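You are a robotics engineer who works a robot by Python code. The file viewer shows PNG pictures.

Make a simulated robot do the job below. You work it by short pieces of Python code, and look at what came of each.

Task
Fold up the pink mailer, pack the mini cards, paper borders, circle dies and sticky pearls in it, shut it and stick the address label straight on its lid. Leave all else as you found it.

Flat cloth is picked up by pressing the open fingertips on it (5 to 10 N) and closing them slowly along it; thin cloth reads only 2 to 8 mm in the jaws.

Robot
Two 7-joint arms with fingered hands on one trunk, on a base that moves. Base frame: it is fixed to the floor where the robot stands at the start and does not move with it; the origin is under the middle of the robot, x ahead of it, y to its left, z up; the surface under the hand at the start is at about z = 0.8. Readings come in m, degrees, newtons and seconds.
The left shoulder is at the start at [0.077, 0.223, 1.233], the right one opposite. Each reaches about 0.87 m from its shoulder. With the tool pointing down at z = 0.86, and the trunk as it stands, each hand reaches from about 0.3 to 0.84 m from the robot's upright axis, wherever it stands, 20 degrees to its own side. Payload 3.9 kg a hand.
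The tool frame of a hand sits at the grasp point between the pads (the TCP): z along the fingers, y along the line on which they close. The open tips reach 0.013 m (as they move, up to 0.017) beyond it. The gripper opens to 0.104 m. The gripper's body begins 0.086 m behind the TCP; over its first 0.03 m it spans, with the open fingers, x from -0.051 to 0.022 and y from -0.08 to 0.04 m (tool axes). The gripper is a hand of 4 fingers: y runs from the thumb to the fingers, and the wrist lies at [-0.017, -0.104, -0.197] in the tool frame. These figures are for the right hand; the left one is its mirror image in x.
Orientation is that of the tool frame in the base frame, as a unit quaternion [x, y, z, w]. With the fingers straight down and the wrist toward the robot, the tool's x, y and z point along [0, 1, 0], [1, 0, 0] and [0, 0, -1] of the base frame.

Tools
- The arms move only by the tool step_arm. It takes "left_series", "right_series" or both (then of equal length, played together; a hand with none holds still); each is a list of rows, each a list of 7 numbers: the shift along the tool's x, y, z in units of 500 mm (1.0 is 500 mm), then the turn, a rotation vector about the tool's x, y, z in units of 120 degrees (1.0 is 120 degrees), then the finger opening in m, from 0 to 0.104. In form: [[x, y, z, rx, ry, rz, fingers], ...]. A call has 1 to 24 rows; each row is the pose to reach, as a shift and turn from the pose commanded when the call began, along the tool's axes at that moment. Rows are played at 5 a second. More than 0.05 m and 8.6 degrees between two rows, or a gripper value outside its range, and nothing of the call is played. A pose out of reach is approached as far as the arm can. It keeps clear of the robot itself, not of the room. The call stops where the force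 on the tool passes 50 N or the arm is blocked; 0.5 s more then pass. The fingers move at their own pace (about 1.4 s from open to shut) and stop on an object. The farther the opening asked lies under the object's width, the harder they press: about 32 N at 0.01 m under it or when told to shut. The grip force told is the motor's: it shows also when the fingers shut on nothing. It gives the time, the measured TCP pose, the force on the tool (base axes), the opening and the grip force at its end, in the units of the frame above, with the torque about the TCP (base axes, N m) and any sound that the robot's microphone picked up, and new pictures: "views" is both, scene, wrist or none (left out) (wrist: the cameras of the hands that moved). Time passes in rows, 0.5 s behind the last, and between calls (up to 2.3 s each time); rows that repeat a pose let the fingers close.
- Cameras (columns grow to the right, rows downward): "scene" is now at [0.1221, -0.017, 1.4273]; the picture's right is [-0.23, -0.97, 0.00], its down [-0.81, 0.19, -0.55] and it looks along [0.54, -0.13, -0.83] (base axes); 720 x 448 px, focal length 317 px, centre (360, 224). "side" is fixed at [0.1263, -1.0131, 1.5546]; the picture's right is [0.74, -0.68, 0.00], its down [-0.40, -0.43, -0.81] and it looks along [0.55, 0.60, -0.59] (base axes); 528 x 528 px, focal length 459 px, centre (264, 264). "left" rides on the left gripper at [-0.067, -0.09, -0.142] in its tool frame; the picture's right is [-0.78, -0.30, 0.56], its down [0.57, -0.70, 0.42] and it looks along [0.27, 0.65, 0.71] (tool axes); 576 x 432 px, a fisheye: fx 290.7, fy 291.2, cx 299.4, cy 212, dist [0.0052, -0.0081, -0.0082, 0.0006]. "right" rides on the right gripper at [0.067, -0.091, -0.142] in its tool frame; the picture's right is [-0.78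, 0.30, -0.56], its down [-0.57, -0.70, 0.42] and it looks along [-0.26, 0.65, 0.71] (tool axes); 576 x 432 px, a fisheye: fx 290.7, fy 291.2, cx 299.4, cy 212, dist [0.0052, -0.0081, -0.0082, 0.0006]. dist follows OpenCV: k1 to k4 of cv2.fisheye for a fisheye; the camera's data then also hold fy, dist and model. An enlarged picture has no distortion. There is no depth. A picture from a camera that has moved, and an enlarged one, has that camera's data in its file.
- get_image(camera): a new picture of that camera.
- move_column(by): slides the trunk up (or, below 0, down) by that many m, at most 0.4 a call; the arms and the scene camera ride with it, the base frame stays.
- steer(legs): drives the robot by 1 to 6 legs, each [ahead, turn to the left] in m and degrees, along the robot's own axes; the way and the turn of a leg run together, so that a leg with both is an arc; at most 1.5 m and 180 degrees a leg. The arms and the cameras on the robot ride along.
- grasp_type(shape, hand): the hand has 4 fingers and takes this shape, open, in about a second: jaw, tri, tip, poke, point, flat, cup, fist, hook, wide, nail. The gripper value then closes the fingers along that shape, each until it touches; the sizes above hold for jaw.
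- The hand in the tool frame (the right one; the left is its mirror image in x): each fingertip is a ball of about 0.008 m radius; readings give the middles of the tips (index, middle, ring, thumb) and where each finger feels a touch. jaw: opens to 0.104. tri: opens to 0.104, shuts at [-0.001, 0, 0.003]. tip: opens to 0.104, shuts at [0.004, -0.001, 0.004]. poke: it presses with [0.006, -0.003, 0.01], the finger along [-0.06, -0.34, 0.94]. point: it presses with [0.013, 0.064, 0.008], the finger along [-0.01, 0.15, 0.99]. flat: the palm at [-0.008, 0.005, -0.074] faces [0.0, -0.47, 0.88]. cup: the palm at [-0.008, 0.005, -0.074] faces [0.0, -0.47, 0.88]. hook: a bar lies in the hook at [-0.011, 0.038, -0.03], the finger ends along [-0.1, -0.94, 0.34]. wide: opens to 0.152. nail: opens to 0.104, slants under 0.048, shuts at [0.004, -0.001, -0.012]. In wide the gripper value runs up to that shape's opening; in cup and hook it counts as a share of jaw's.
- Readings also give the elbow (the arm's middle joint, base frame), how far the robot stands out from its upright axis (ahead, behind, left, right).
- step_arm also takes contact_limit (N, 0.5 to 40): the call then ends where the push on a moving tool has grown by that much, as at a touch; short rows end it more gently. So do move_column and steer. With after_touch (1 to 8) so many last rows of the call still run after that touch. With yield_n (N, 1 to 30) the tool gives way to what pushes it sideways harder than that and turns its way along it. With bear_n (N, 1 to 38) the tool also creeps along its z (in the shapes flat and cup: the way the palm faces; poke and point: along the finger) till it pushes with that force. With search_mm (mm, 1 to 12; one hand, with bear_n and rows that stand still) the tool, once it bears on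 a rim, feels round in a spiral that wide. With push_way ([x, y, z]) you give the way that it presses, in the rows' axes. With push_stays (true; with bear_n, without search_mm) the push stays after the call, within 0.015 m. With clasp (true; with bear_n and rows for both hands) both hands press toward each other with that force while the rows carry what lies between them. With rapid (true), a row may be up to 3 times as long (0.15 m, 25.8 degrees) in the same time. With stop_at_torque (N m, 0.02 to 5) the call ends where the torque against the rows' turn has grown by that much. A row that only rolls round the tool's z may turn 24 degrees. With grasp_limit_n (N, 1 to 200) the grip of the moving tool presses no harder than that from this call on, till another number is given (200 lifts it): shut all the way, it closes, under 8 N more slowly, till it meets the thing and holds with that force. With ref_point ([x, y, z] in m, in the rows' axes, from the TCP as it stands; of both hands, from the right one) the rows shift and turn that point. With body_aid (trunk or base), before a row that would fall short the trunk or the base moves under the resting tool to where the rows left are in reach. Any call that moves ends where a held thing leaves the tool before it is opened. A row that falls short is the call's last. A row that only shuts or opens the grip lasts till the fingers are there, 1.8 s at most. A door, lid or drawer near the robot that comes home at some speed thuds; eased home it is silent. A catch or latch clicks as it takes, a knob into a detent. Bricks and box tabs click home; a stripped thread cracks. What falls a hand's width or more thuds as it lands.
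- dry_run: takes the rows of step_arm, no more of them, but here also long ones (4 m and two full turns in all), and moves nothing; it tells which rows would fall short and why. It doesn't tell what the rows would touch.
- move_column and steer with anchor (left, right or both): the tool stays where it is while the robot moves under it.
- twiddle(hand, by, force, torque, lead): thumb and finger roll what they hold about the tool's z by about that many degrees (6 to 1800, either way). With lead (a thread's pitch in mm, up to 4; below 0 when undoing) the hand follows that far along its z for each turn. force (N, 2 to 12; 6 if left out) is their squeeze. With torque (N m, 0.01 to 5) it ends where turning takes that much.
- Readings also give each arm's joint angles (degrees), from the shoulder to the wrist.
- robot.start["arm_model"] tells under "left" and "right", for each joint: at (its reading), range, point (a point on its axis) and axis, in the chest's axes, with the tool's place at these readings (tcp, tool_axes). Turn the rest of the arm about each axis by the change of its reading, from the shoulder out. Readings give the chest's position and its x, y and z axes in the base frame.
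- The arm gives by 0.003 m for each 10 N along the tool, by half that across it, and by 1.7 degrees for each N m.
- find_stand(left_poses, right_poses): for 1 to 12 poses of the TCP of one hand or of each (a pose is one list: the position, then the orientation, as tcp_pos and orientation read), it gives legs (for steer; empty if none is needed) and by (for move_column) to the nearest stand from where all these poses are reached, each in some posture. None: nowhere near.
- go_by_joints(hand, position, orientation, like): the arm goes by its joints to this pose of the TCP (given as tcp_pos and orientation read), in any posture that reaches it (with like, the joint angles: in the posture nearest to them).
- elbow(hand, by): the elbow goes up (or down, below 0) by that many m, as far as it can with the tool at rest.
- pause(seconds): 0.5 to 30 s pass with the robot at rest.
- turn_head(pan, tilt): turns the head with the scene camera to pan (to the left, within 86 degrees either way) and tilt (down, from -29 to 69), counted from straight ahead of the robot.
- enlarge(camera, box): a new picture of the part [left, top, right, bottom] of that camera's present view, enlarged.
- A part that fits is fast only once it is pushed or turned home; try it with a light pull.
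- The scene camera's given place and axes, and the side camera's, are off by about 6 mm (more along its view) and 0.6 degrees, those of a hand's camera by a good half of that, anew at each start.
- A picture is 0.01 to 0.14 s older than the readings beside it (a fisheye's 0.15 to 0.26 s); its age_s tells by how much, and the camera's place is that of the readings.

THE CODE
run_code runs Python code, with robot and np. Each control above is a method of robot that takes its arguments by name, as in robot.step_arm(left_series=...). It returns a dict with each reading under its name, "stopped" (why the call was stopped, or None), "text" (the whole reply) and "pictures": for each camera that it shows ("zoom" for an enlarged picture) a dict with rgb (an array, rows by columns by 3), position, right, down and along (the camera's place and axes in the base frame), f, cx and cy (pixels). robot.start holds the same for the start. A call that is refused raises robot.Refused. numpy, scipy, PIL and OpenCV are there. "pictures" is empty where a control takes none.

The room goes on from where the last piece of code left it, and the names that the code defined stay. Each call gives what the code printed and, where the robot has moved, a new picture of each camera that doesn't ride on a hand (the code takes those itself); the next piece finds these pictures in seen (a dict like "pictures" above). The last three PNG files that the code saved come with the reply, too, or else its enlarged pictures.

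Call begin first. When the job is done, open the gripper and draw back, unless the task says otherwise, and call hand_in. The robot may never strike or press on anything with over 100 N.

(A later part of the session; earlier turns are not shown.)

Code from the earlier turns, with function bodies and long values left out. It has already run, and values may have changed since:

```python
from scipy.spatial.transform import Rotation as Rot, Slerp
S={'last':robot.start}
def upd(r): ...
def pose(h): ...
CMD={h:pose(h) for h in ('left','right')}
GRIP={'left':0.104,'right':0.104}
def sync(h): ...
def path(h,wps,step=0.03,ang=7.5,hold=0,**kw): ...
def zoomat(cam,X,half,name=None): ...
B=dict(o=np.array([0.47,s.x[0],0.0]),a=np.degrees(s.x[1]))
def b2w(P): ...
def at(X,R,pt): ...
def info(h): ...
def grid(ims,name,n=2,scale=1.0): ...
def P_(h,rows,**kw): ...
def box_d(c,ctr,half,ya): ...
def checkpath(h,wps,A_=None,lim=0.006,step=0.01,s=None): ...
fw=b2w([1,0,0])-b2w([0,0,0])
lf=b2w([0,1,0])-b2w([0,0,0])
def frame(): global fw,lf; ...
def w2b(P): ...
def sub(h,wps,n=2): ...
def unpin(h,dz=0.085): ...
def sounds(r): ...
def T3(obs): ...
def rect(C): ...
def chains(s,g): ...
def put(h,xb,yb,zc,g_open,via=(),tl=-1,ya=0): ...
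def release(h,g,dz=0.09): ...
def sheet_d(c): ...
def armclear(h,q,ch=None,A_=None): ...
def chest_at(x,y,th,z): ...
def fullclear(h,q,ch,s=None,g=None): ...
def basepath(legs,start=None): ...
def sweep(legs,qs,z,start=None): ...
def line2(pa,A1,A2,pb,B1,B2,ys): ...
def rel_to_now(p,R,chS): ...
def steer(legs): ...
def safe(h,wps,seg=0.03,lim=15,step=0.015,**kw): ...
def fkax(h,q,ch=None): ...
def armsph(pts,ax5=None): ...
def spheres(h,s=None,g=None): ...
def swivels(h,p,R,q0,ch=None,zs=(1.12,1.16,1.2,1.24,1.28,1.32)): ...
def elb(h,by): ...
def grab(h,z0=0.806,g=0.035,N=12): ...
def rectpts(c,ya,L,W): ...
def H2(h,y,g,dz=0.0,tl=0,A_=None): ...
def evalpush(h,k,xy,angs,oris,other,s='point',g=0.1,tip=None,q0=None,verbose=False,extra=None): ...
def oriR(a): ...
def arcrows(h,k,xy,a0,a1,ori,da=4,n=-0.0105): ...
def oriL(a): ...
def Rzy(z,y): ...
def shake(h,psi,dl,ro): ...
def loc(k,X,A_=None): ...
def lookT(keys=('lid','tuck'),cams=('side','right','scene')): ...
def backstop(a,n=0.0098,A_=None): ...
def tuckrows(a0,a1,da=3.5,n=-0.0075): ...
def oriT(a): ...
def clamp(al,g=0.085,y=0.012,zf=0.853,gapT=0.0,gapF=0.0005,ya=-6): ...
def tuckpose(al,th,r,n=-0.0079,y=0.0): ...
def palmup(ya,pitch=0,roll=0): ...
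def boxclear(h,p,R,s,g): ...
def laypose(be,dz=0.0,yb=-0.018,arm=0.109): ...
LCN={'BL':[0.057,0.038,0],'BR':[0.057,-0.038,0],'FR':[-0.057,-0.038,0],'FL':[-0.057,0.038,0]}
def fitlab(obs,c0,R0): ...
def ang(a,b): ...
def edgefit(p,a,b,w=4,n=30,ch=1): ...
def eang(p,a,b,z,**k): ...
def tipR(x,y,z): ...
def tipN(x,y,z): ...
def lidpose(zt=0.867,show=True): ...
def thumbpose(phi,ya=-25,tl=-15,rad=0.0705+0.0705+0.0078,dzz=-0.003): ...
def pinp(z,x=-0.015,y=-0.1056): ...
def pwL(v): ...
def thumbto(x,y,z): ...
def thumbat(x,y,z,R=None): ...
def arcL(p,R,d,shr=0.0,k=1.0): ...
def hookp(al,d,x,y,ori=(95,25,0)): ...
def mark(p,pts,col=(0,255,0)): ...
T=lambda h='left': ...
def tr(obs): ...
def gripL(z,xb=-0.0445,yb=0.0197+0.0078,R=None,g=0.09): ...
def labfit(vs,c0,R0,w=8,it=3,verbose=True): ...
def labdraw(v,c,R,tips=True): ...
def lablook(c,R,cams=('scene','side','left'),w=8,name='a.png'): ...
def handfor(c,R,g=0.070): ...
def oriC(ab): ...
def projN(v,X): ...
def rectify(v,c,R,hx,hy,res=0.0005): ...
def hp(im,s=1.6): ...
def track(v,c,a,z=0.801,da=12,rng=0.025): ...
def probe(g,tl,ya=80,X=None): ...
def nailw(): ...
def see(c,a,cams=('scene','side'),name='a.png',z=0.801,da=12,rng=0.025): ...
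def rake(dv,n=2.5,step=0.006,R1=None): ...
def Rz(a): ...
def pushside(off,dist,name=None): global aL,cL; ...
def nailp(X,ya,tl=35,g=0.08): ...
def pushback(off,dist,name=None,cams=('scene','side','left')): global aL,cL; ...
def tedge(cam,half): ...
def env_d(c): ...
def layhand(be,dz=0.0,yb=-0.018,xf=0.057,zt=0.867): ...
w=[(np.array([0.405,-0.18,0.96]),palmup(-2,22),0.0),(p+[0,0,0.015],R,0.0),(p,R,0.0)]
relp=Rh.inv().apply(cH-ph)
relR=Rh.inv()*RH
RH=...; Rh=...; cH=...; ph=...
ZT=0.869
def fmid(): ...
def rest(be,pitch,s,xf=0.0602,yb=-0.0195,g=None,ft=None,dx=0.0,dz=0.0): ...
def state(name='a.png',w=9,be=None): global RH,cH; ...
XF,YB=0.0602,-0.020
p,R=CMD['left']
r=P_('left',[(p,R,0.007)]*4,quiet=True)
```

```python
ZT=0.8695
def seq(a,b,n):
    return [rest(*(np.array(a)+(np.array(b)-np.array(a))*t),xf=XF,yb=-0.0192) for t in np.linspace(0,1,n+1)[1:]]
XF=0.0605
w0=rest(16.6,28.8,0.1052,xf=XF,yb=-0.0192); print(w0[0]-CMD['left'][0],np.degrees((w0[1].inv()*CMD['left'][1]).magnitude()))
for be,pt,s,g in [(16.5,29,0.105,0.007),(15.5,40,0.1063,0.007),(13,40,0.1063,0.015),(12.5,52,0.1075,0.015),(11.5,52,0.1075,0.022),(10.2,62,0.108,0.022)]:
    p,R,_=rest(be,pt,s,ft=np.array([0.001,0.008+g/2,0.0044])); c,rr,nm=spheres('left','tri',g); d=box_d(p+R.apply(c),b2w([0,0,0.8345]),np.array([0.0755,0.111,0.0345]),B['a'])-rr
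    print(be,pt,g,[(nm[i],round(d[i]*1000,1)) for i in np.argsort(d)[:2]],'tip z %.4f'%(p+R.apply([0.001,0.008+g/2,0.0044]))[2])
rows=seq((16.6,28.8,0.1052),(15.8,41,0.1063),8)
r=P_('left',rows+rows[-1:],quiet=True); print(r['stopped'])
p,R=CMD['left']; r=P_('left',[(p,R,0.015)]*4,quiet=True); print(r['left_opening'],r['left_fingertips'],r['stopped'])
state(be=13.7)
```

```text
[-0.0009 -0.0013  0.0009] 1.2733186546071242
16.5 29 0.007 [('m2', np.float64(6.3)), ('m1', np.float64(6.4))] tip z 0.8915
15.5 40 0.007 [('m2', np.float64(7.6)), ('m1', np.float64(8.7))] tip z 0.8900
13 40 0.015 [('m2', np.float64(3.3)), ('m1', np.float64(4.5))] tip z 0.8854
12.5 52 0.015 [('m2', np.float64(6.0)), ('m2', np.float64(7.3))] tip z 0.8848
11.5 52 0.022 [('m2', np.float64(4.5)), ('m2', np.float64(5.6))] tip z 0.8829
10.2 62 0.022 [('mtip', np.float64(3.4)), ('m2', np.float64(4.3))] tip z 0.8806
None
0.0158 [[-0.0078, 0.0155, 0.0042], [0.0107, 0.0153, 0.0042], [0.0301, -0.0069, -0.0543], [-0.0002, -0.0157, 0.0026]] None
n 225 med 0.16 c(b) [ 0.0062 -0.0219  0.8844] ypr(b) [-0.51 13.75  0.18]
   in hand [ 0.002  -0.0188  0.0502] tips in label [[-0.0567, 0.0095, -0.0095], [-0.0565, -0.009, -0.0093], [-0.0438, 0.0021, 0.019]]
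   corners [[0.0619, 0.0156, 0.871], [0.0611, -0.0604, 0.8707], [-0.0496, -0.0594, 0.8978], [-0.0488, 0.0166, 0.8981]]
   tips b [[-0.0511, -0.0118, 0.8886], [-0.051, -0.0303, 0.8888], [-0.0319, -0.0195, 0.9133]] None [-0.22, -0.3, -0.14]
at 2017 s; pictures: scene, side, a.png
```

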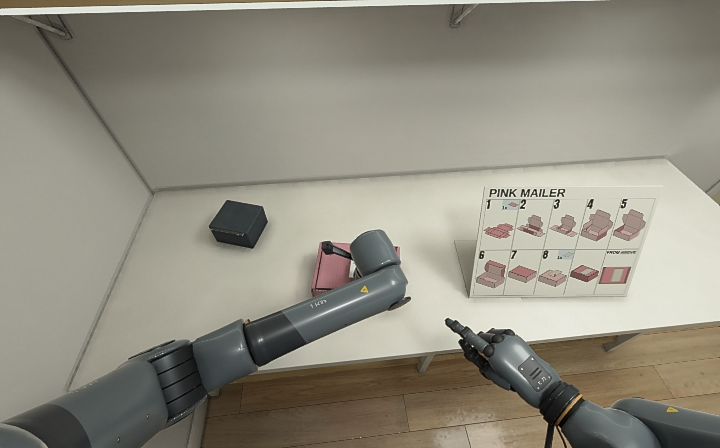

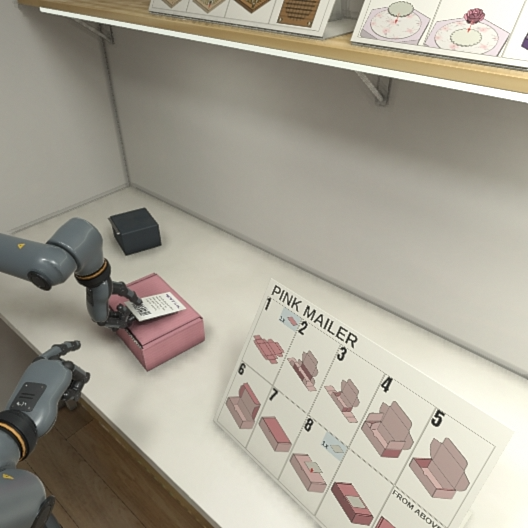

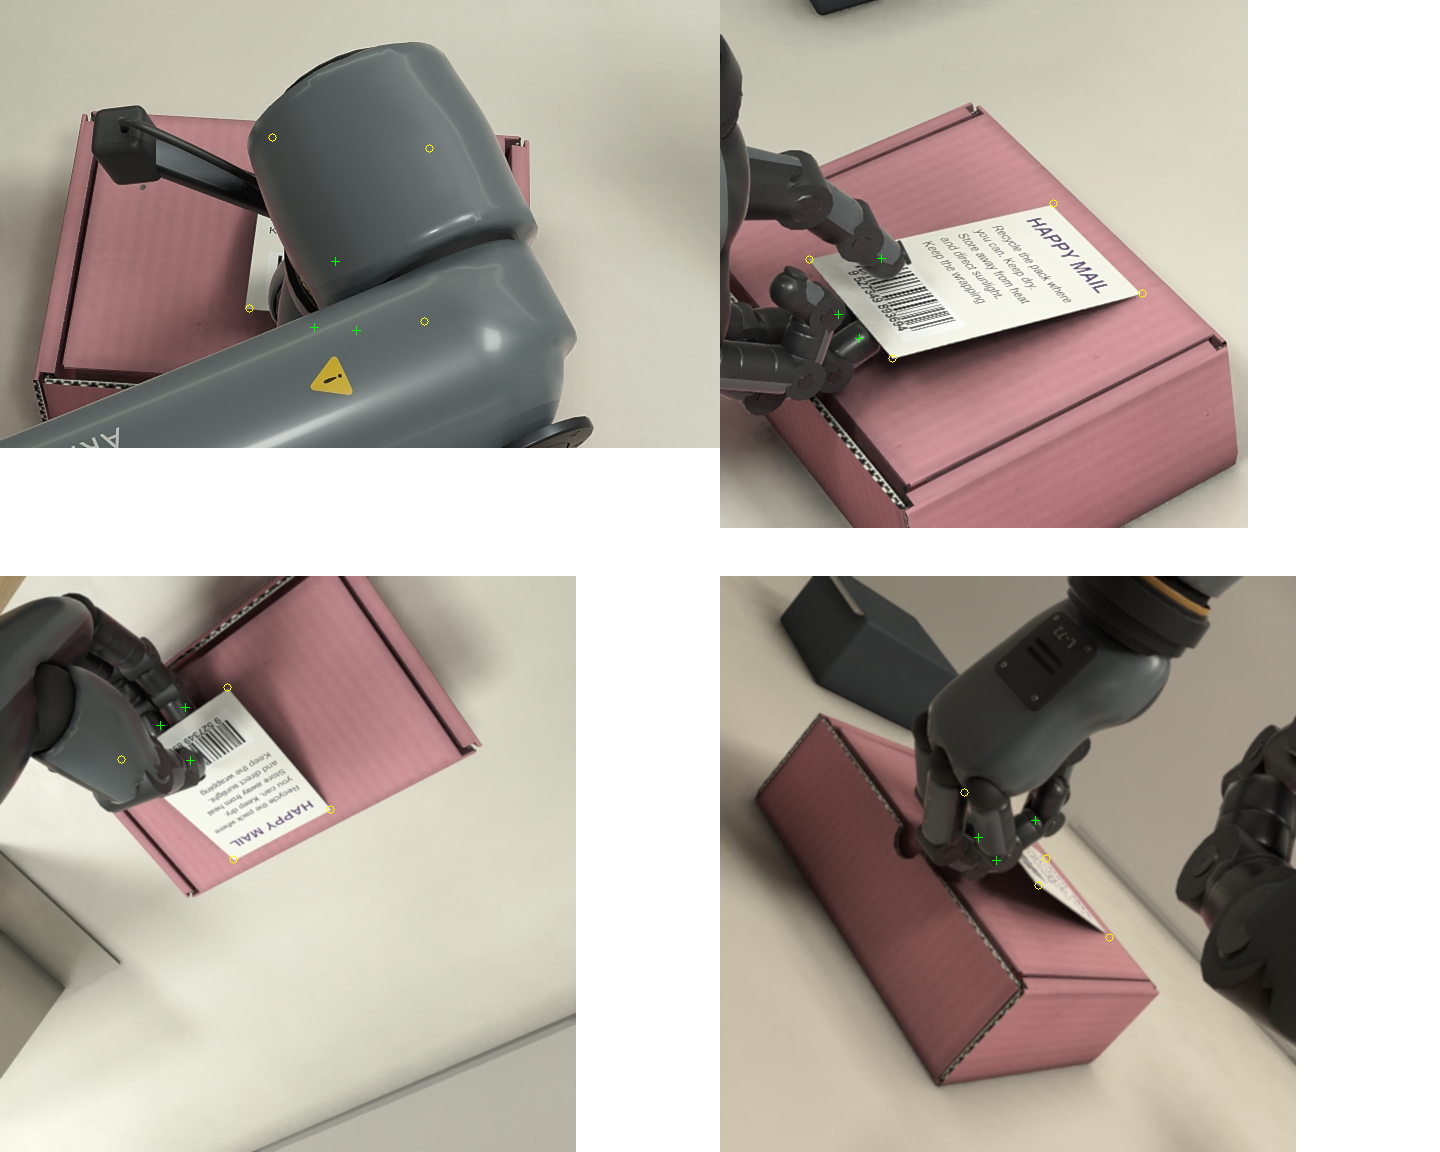

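```python
print(pose('left')[0]-CMD['left'][0],np.degrees((pose('left')[1].inv()*CMD['left'][1]).magnitude()))
def nudge(dx,dz,dp,n=6,**kw):
    p,R=CMD['left']; f=fmid(); C=p+R.apply(f); rows=[]
    for t in np.linspace(0,1,n+1)[1:]:
        Ri=Rot.from_rotvec(lf*np.radians(dp*t))*R; rows.append((at(C+fw*dx*t+np.array([0,0,dz*t]),Ri,f),Ri,GRIP['left']))
    r=P_('left',rows+rows[-1:],quiet=True,**kw); print(r['stopped'],'pitch %.1f'%np.degrees(np.arcsin(-pose('left')[1].apply([0,0,1])[2]))); return r
XF,YB=0.0615,-0.0222
r=nudge(0.003,-0.003,4)
state(be=12.3)
```

```text
[-0.004  -0.0016  0.0015] 0.2082147406149978
None pitch 44.6
n 208 med 0.29 c(b) [ 0.0084 -0.02    0.8823] ypr(b) [-1.33 12.17 -0.18]
   in hand [ 0.0008 -0.0222  0.0447] tips in label [[-0.0546, 0.0076, -0.0101], [-0.0547, -0.011, -0.0105], [-0.0391, 0.0003, 0.0171]]
   corners [[0.065, 0.0167, 0.8702], [0.0633, -0.0593, 0.8704], [-0.0481, -0.0567, 0.8945], [-0.0464, 0.0192, 0.8942]]
   tips b [[-0.0469, -0.0112, 0.8839], [-0.0475, -0.0298, 0.8836], [-0.0262, -0.0189, 0.9073]] None [-0.46, -0.09, 0.02]
at 2019 s; pictures: scene, side, a.png
```

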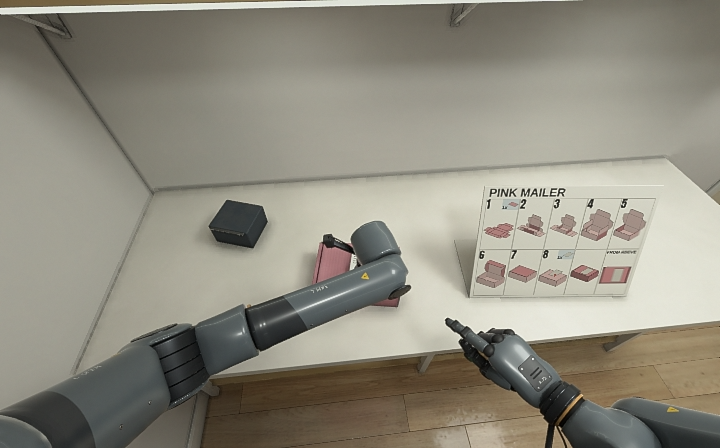

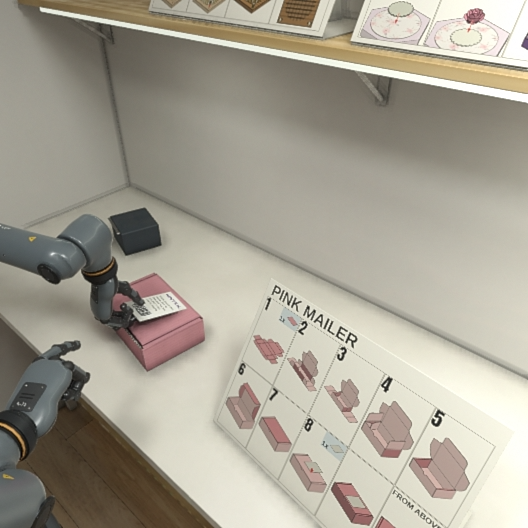

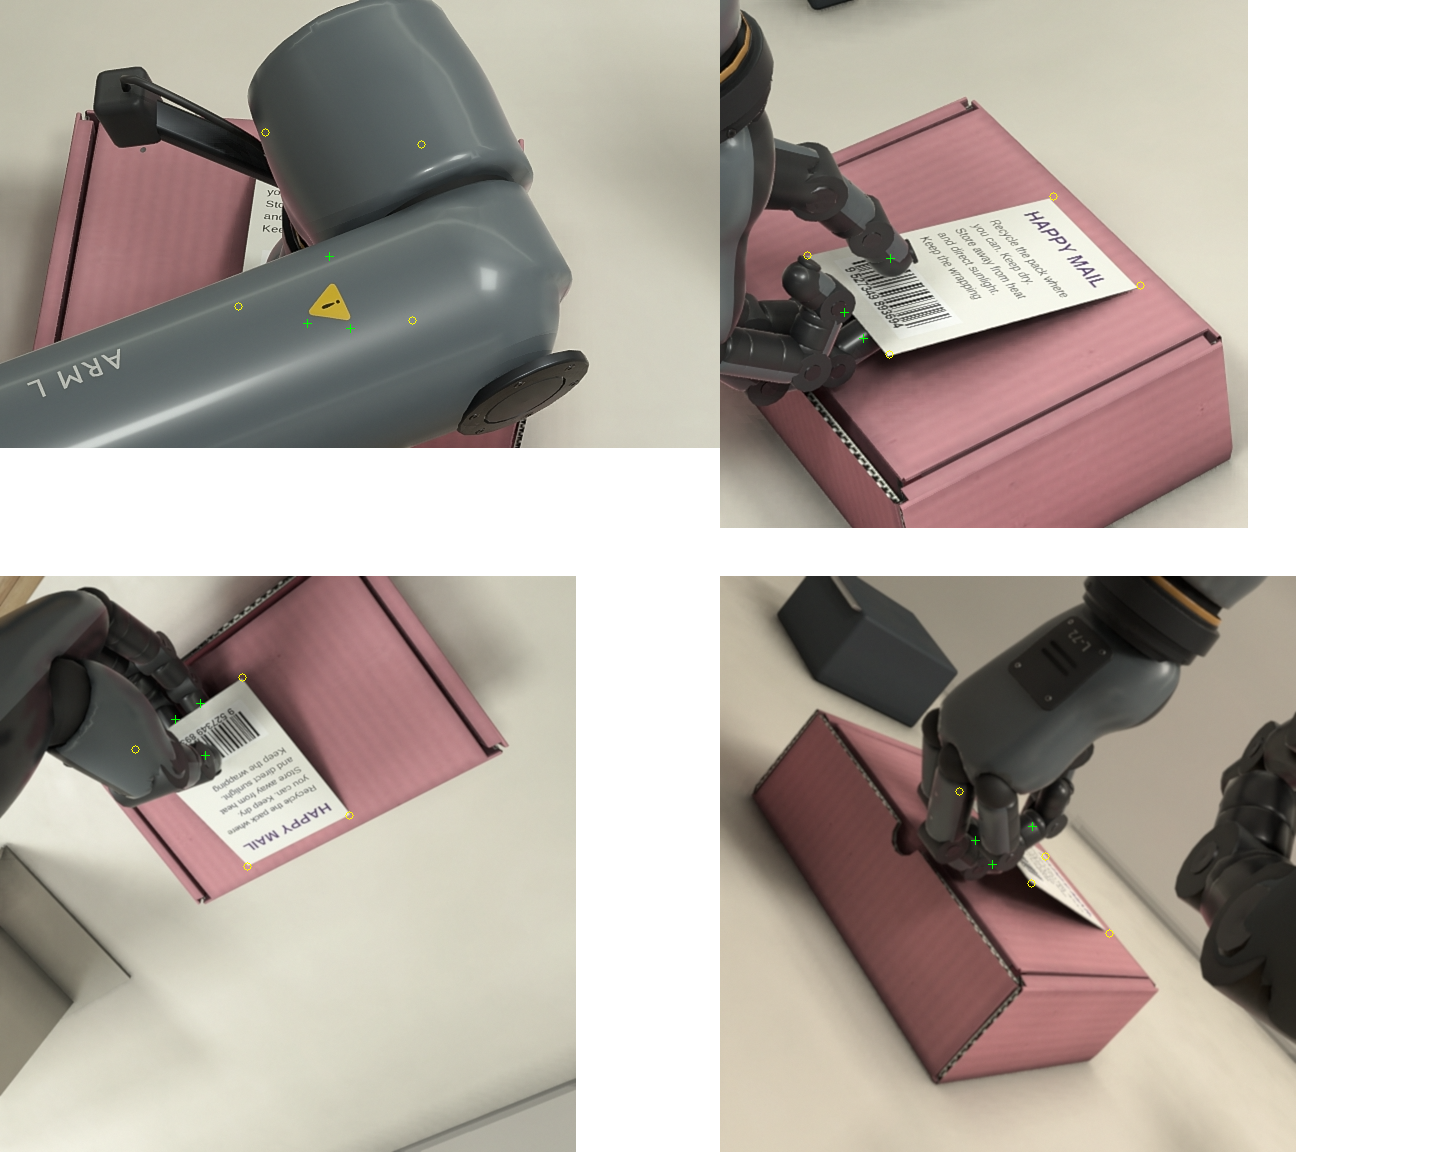

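```python
XF,YB=0.0635,-0.021
r=nudge(-0.001,-0.002,7,n=7,contact_limit=1.5)
state(be=11.2,name=None)
r=nudge(-0.0005,-0.002,0,n=4,contact_limit=1.2)
state(be=10.3)
```

```text
None pitch 51.7
n 224 med 0.23 c(b) [ 0.0071 -0.0204  0.8821] ypr(b) [-1.32 11.55  0.01]
   in hand [ 0.0016 -0.0271  0.0396] tips in label [[-0.0547, 0.0085, -0.0097], [-0.0549, -0.0102, -0.01], [-0.0356, 0.0012, 0.0152]]
   corners [[0.0638, 0.0163, 0.8706], [0.0621, -0.0596, 0.8706], [-0.0496, -0.0571, 0.8935], [-0.0478, 0.0189, 0.8935]]
   tips b [[-0.0482, -0.0106, 0.8835], [-0.0489, -0.0292, 0.8833], [-0.0247, -0.0184, 0.9041]] None [-0.02, 0.04, -0.02]
None pitch 51.8
n 225 med 0.27 c(b) [ 0.0067 -0.0203  0.8812] ypr(b) [-1.03 10.86  0.09]
   in hand [ 0.0014 -0.0275  0.0367] tips in label [[-0.0528, 0.0085, -0.0113], [-0.0532, -0.0101, -0.0116], [-0.0335, 0.0012, 0.0134]]
   corners [[0.0633, 0.0167, 0.8705], [0.0619, -0.0593, 0.8704], [-0.05, -0.0573, 0.8919], [-0.0486, 0.0187, 0.892]]
   tips b [[-0.0472, -0.0108, 0.8801], [-0.0479, -0.0294, 0.8799], [-0.0237, -0.0186, 0.9007]] None [0.26, -0.47, 0.21]
at 2024 s; pictures: scene, side, a.png
```

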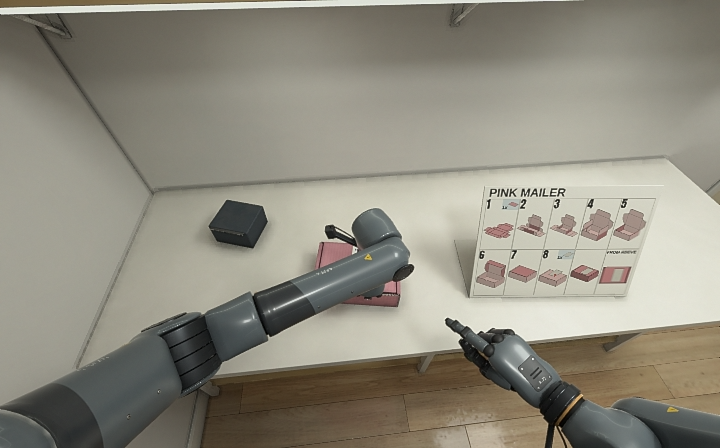

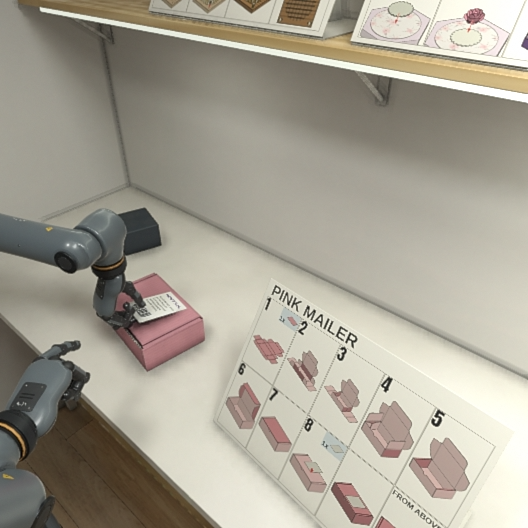

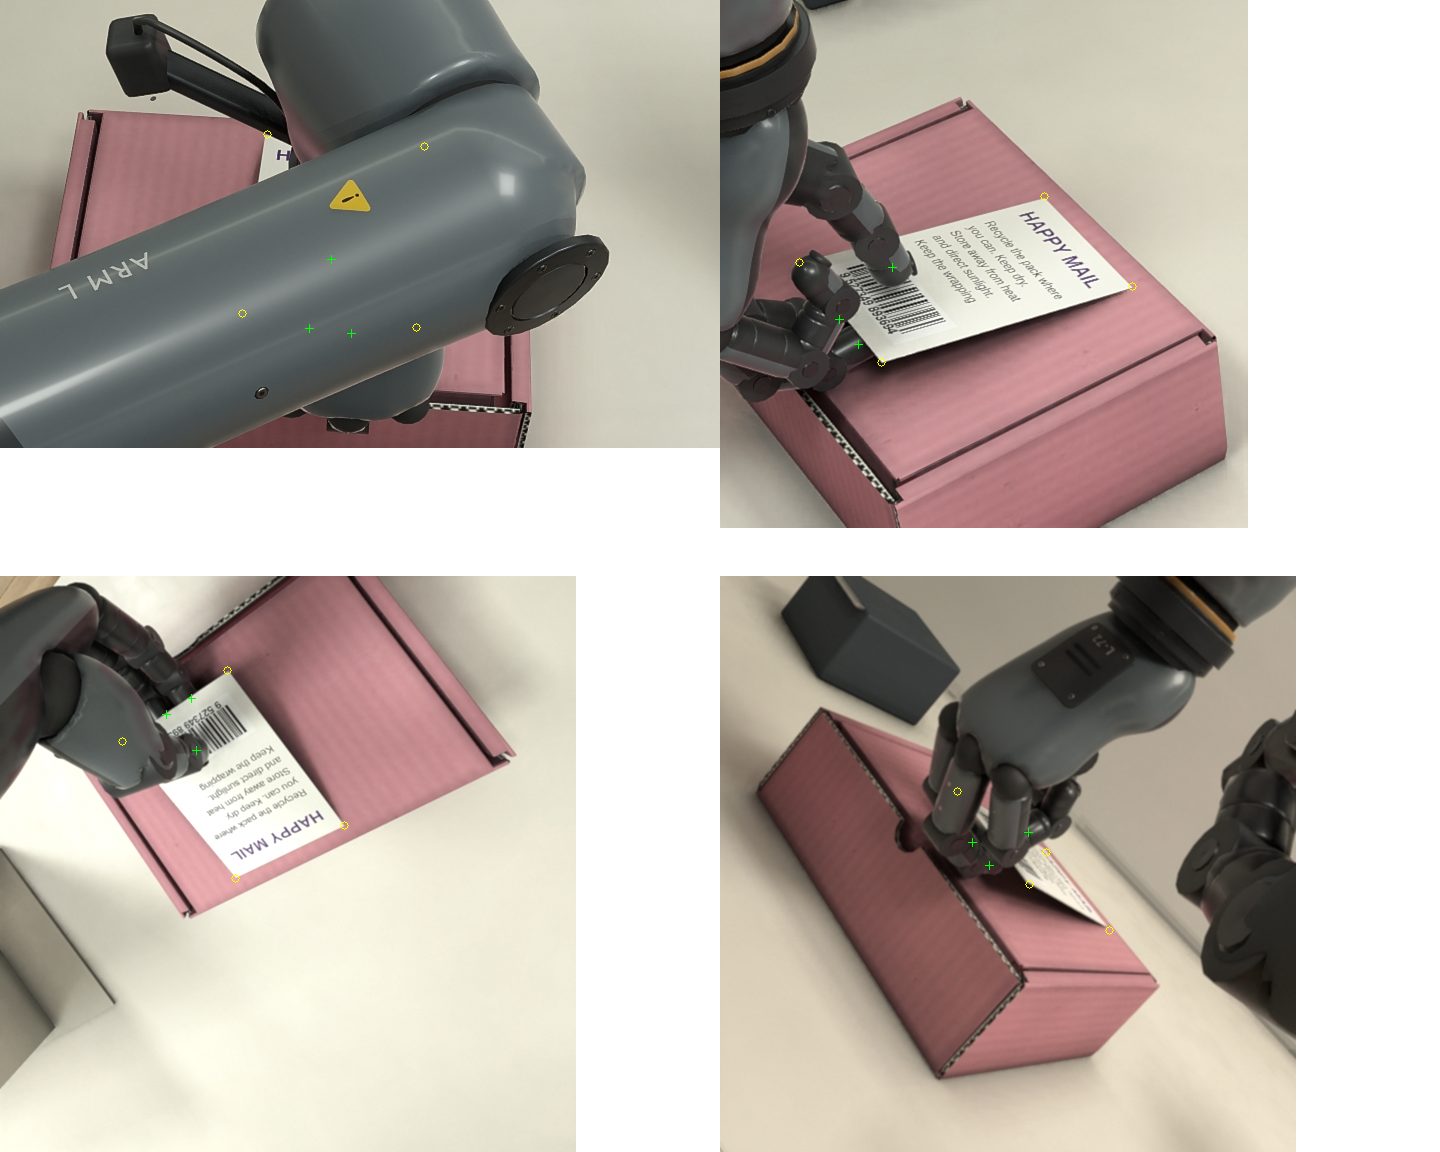

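```python
for k in range(5):
    p,R=CMD['left']; q=p+np.array([0,0,-0.001])-lf*(0.0004 if k<3 else 0)-fw*0.0002
    r=P_('left',[(q,R,GRIP['left'])]*4,quiet=True)
    print(k,[w2b(t).round(4).tolist() for t in T()[:2]],r.get('left_touch'),r.get('left_mean force'))
    if r.get('left_touch') or r.get('left_mean force',[0,0,0])[2]>0.9: break
XF,YB=0.0626,-0.0213
state(be=9.8)
```

```text
0 [[-0.0465, -0.0114, 0.8801], [-0.0472, -0.03, 0.8799]] None [0.14, -0.05, -0.03]
1 [[-0.0482, -0.0111, 0.8788], [-0.0477, -0.03, 0.8786]] [None, [0.0111, 0.0356, 0.0018], None, None] [-0.03, 0.0, 0.77]
n 217 med 0.19 c(b) [ 0.0066 -0.0212  0.8804] ypr(b) [-0.97  9.73  0.01]
   in hand [ 0.0019 -0.0286  0.0369] tips in label [[-0.0539, 0.0091, -0.0108], [-0.053, -0.0098, -0.0109], [-0.0341, 0.0017, 0.0134]]
   corners [[0.0634, 0.0159, 0.8708], [0.0621, -0.0601, 0.8707], [-0.0502, -0.0582, 0.89], [-0.0489, 0.0178, 0.89]]
   tips b [[-0.0482, -0.0111, 0.8788], [-0.0477, -0.03, 0.8786], [-0.0247, -0.0189, 0.8994]] [None, [0.0114, 0.035, 0.0026], None, None] [0.36, 0.57, 0.79]
at 2026 s; pictures: scene, side, a.png
```

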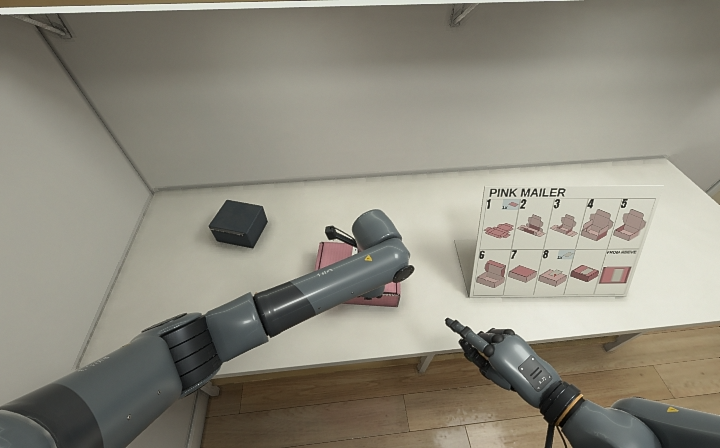

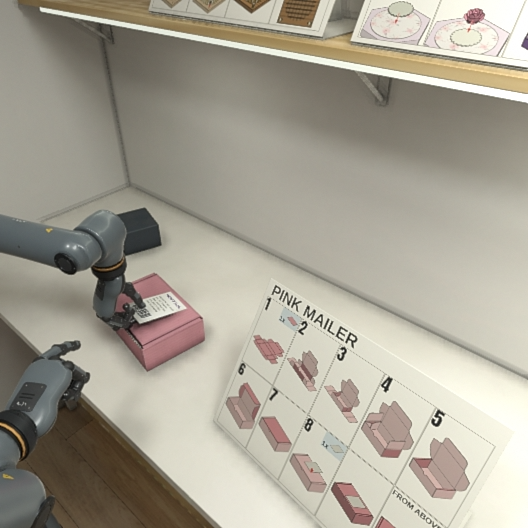

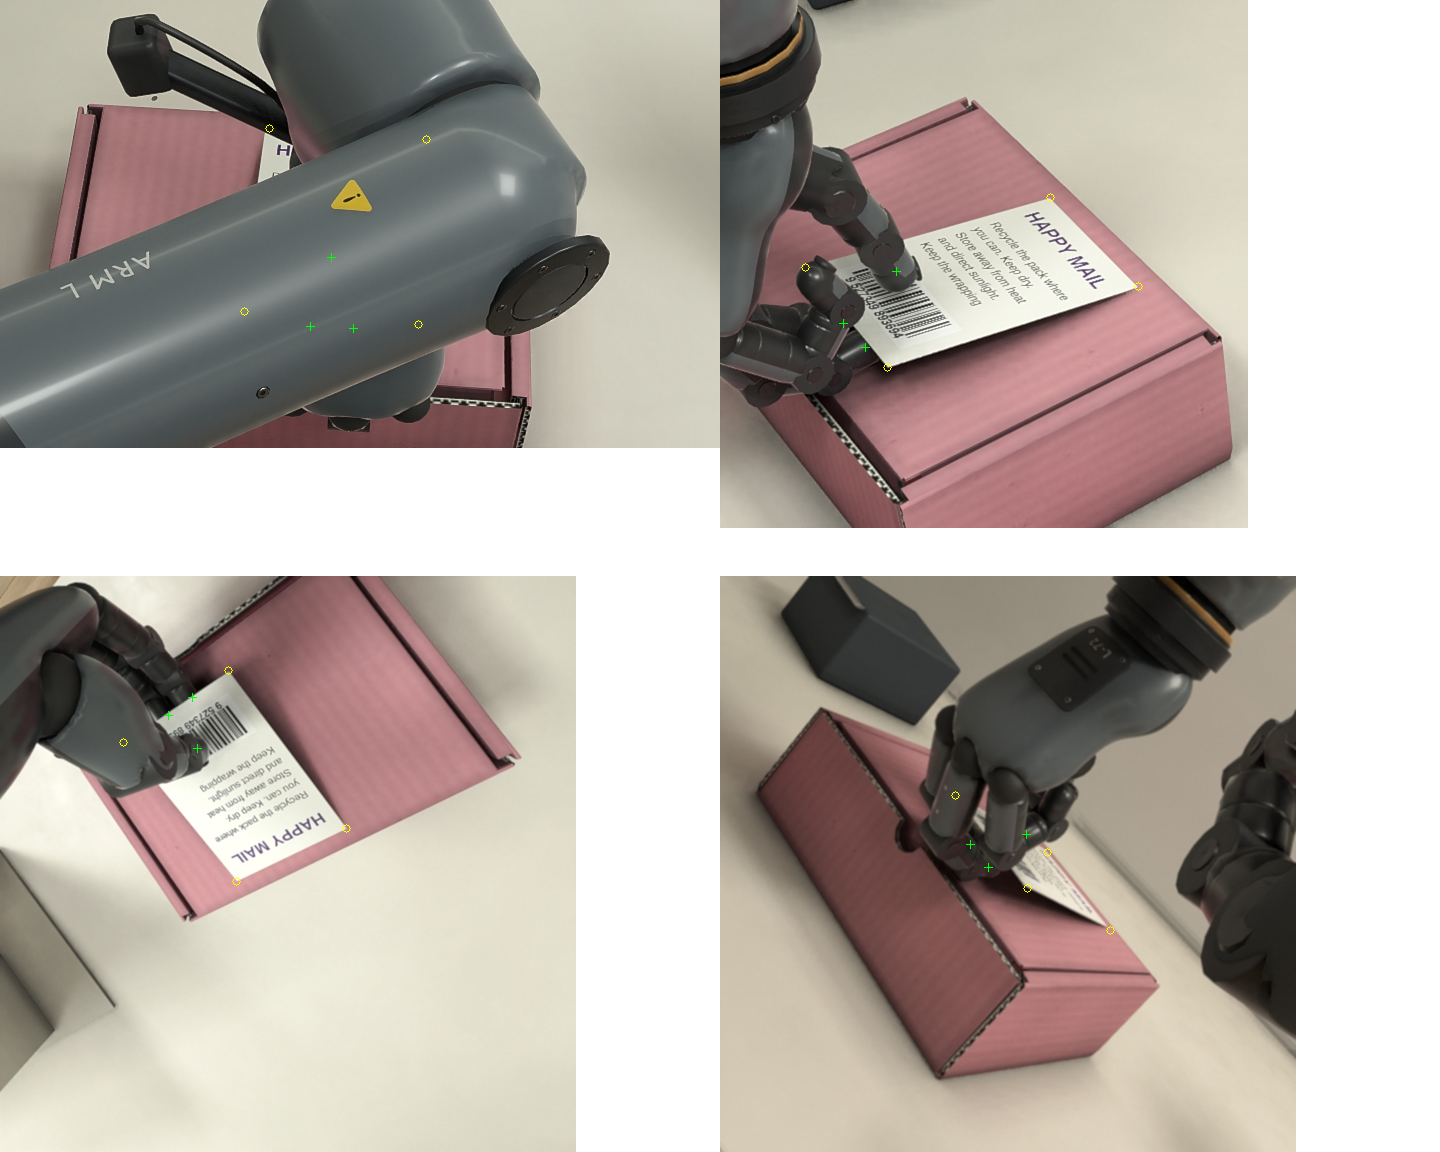

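```python
r=nudge(-0.0005,0.0005,0,n=2)
r=nudge(-0.0035,0,0,n=6)
XF,YB=0.0615,-0.0215
state(be=9.2)
```

```text
None pitch 51.8
None pitch 51.8
n 230 med 0.30 c(b) [ 0.0064 -0.0206  0.8794] ypr(b) [-0.87  9.01 -0.11]
   in hand [ 0.0013 -0.0301  0.0408] tips in label [[-0.0579, 0.0085, -0.0085], [-0.0571, -0.0104, -0.0087], [-0.0378, 0.001, 0.0154]]
   corners [[0.0633, 0.0165, 0.8704], [0.0621, -0.0595, 0.8706], [-0.0504, -0.0578, 0.8884], [-0.0493, 0.0182, 0.8883]]
   tips b [[-0.052, -0.0112, 0.8801], [-0.0515, -0.0301, 0.8798], [-0.0285, -0.0191, 0.9006]] None [-0.42, 0.21, 0.05]
at 2029 s; pictures: scene, side, a.png
```

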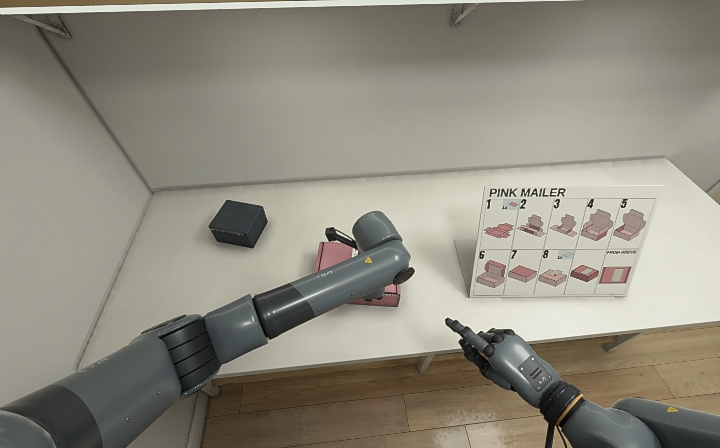

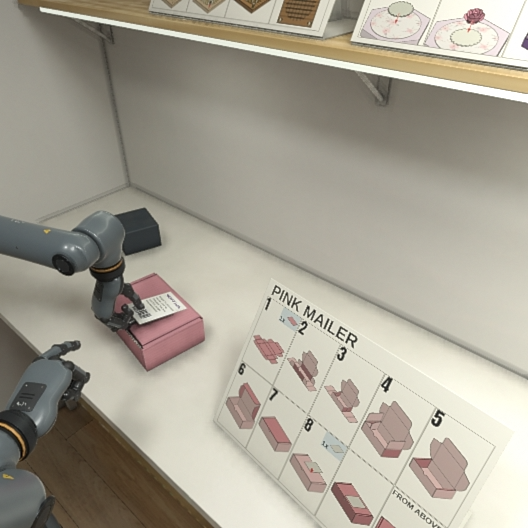

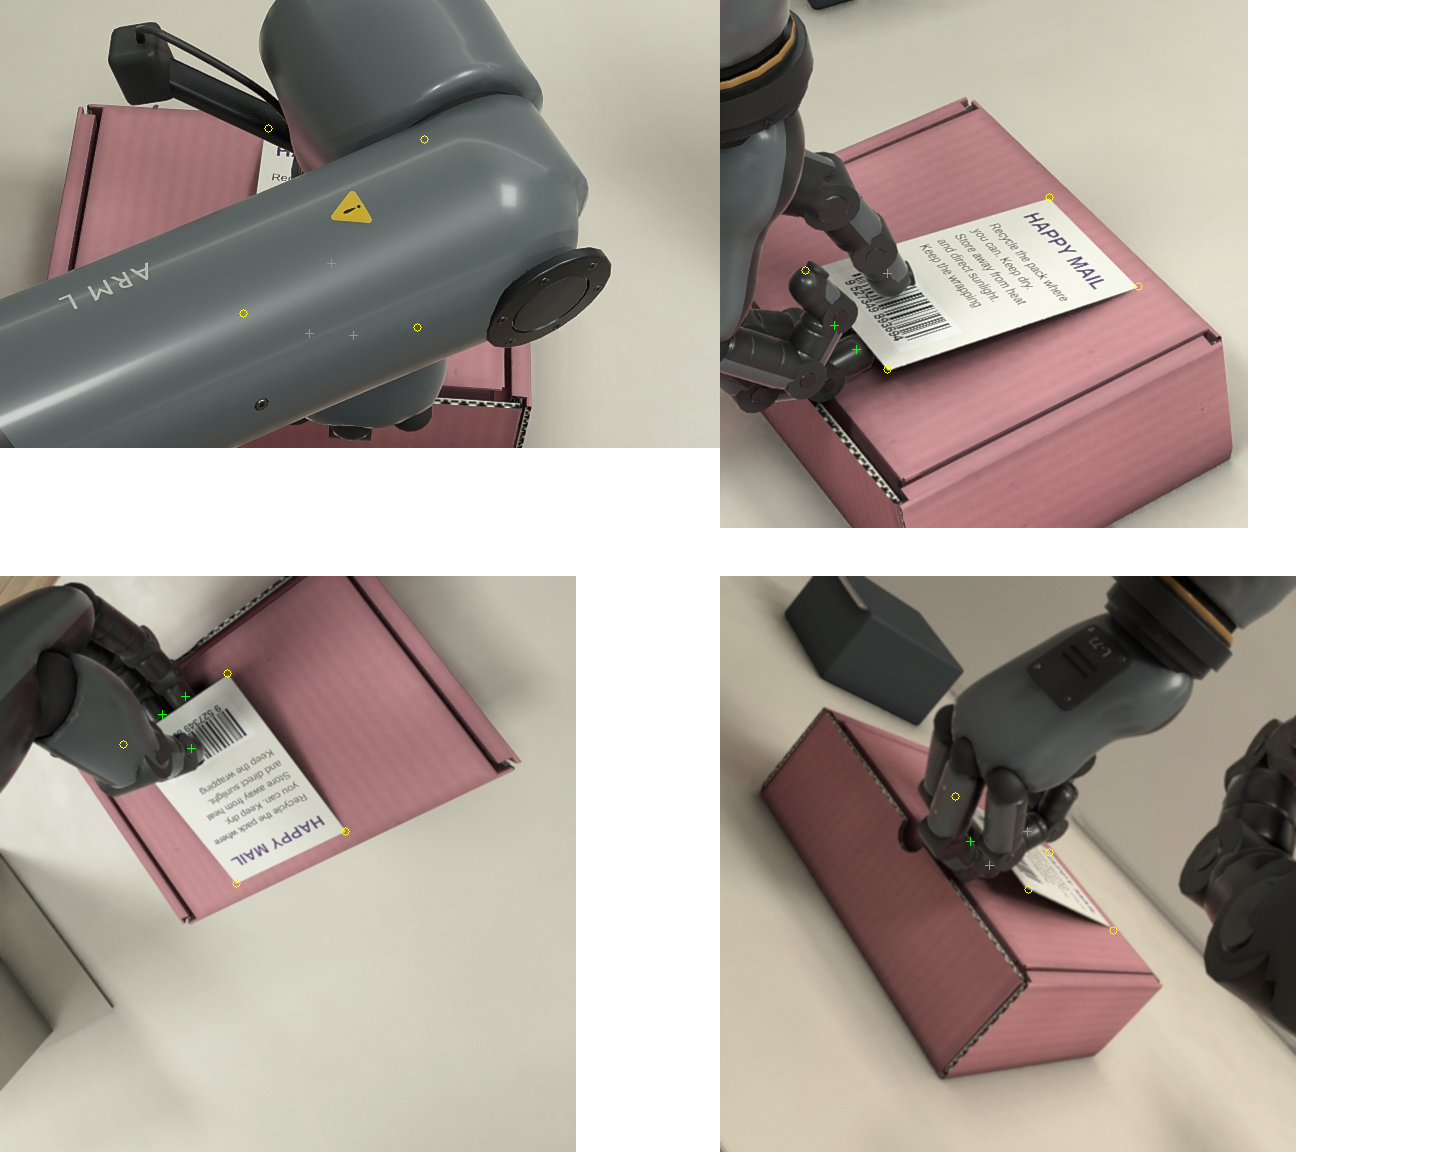

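```python
r=nudge(-0.003,-0.001,0,n=8)
XF,YB=0.0627,-0.0213
state(be=7.7,w=12)
```

```text
None pitch 51.8
n 121 med 0.41 c(b) [ 0.01   -0.0206  0.8756] ypr(b) [ 0.01 10.01  0.78]
   in hand [ 0.0012 -0.0338  0.0463] tips in label [[-0.0642, 0.0092, -0.0088], [-0.0655, -0.0098, -0.0088], [-0.0446, 0.0018, 0.0156]]
   corners [[0.0663, 0.0174, 0.8662], [0.0661, -0.0586, 0.8651], [-0.0462, -0.0586, 0.885], [-0.046, 0.0174, 0.886]]
   tips b [[-0.0547, -0.0112, 0.8781], [-0.056, -0.0303, 0.8781], [-0.0312, -0.019, 0.8987]] None [0.19, 0.43, -0.03]
at 2031 s; pictures: scene, side, a.png
```

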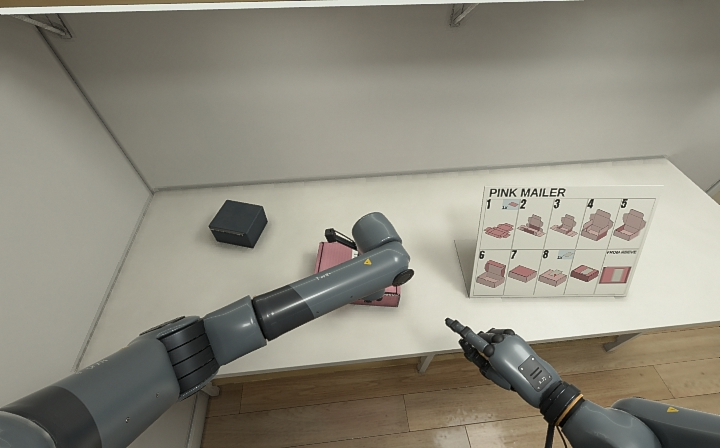

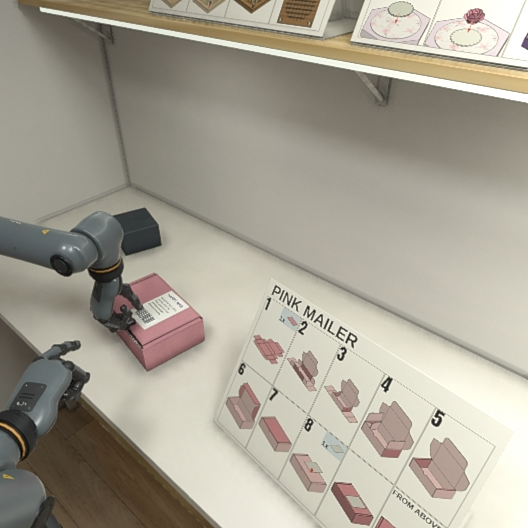

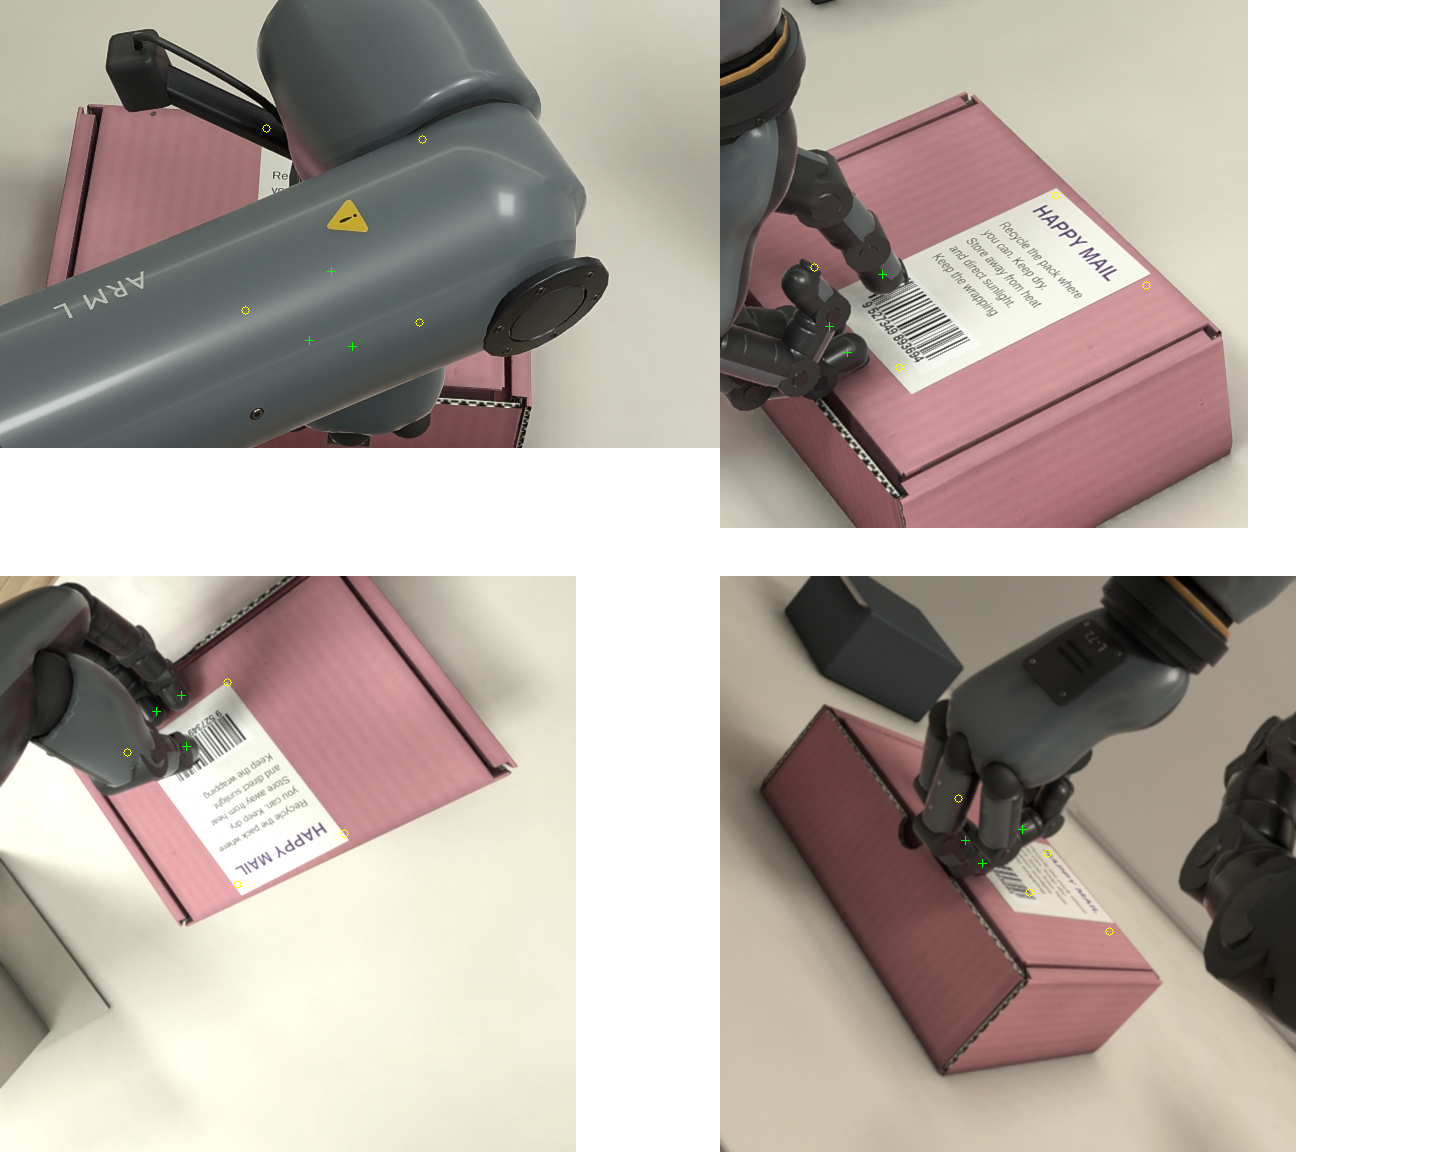

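```python
sync('left'); p,R=CMD['left']; g=GRIP['left']
r=path('left',[(p+[0,0,0.012]-fw*0.004,R,g),(p+[0,0,0.05]-fw*0.01,R,g)],step=0.004,quiet=True)
ok=safe('left',[(np.array([0.42,-0.10,0.97]),palmup(-3,35),g)],seg=0.1,step=0.015)
RH=Rz(B['a']); cH=b2w([0.011,-0.0205,0.870])
cH,RH=lablook(cH,RH,cams=('scene','side','left','right'),w=9,name=None)
print([w2b(cH+RH.apply(LCN[k])).round(4).tolist() for k in LCN])
s1=zoomat('scene',b2w([0,0,0.867]),38); s2=zoomat('side',b2w([0,0,0.86]),56)
top=rectify(s1,b2w([0,0,0.8695]),Rz(B['a']),0.09,0.12,0.0004)
grid([s1['rgb'],s2['rgb'],top],'a.png')
```

```text
[ 0.417 -0.184  0.957] [  29.   32.  -57.  109.   33.  -90. -118.] [0.13 0.08 1.15] {'lid': (59, 'm2')}
[ 0.419 -0.101  0.97 ] [  20.   46.  -52.  119.   28.  -81. -121.] [0.08 0.14 1.17] {}
n 321 med 0.27 c(b) [ 0.0105 -0.0201  0.8715] ypr(b) [1.48 0.6  0.15]
   in hand [0.179  0.0387 0.1159] tips in label [[-0.0754, 0.1883, 0.0823], [-0.0769, 0.1692, 0.0821], [-0.0591, 0.1805, 0.1089]]
[[0.0665, 0.0194, 0.871], [0.0684, -0.0566, 0.8708], [-0.0455, -0.0596, 0.872], [-0.0475, 0.0164, 0.8722]]
at 2038 s; pictures: scene, side, a.png
```

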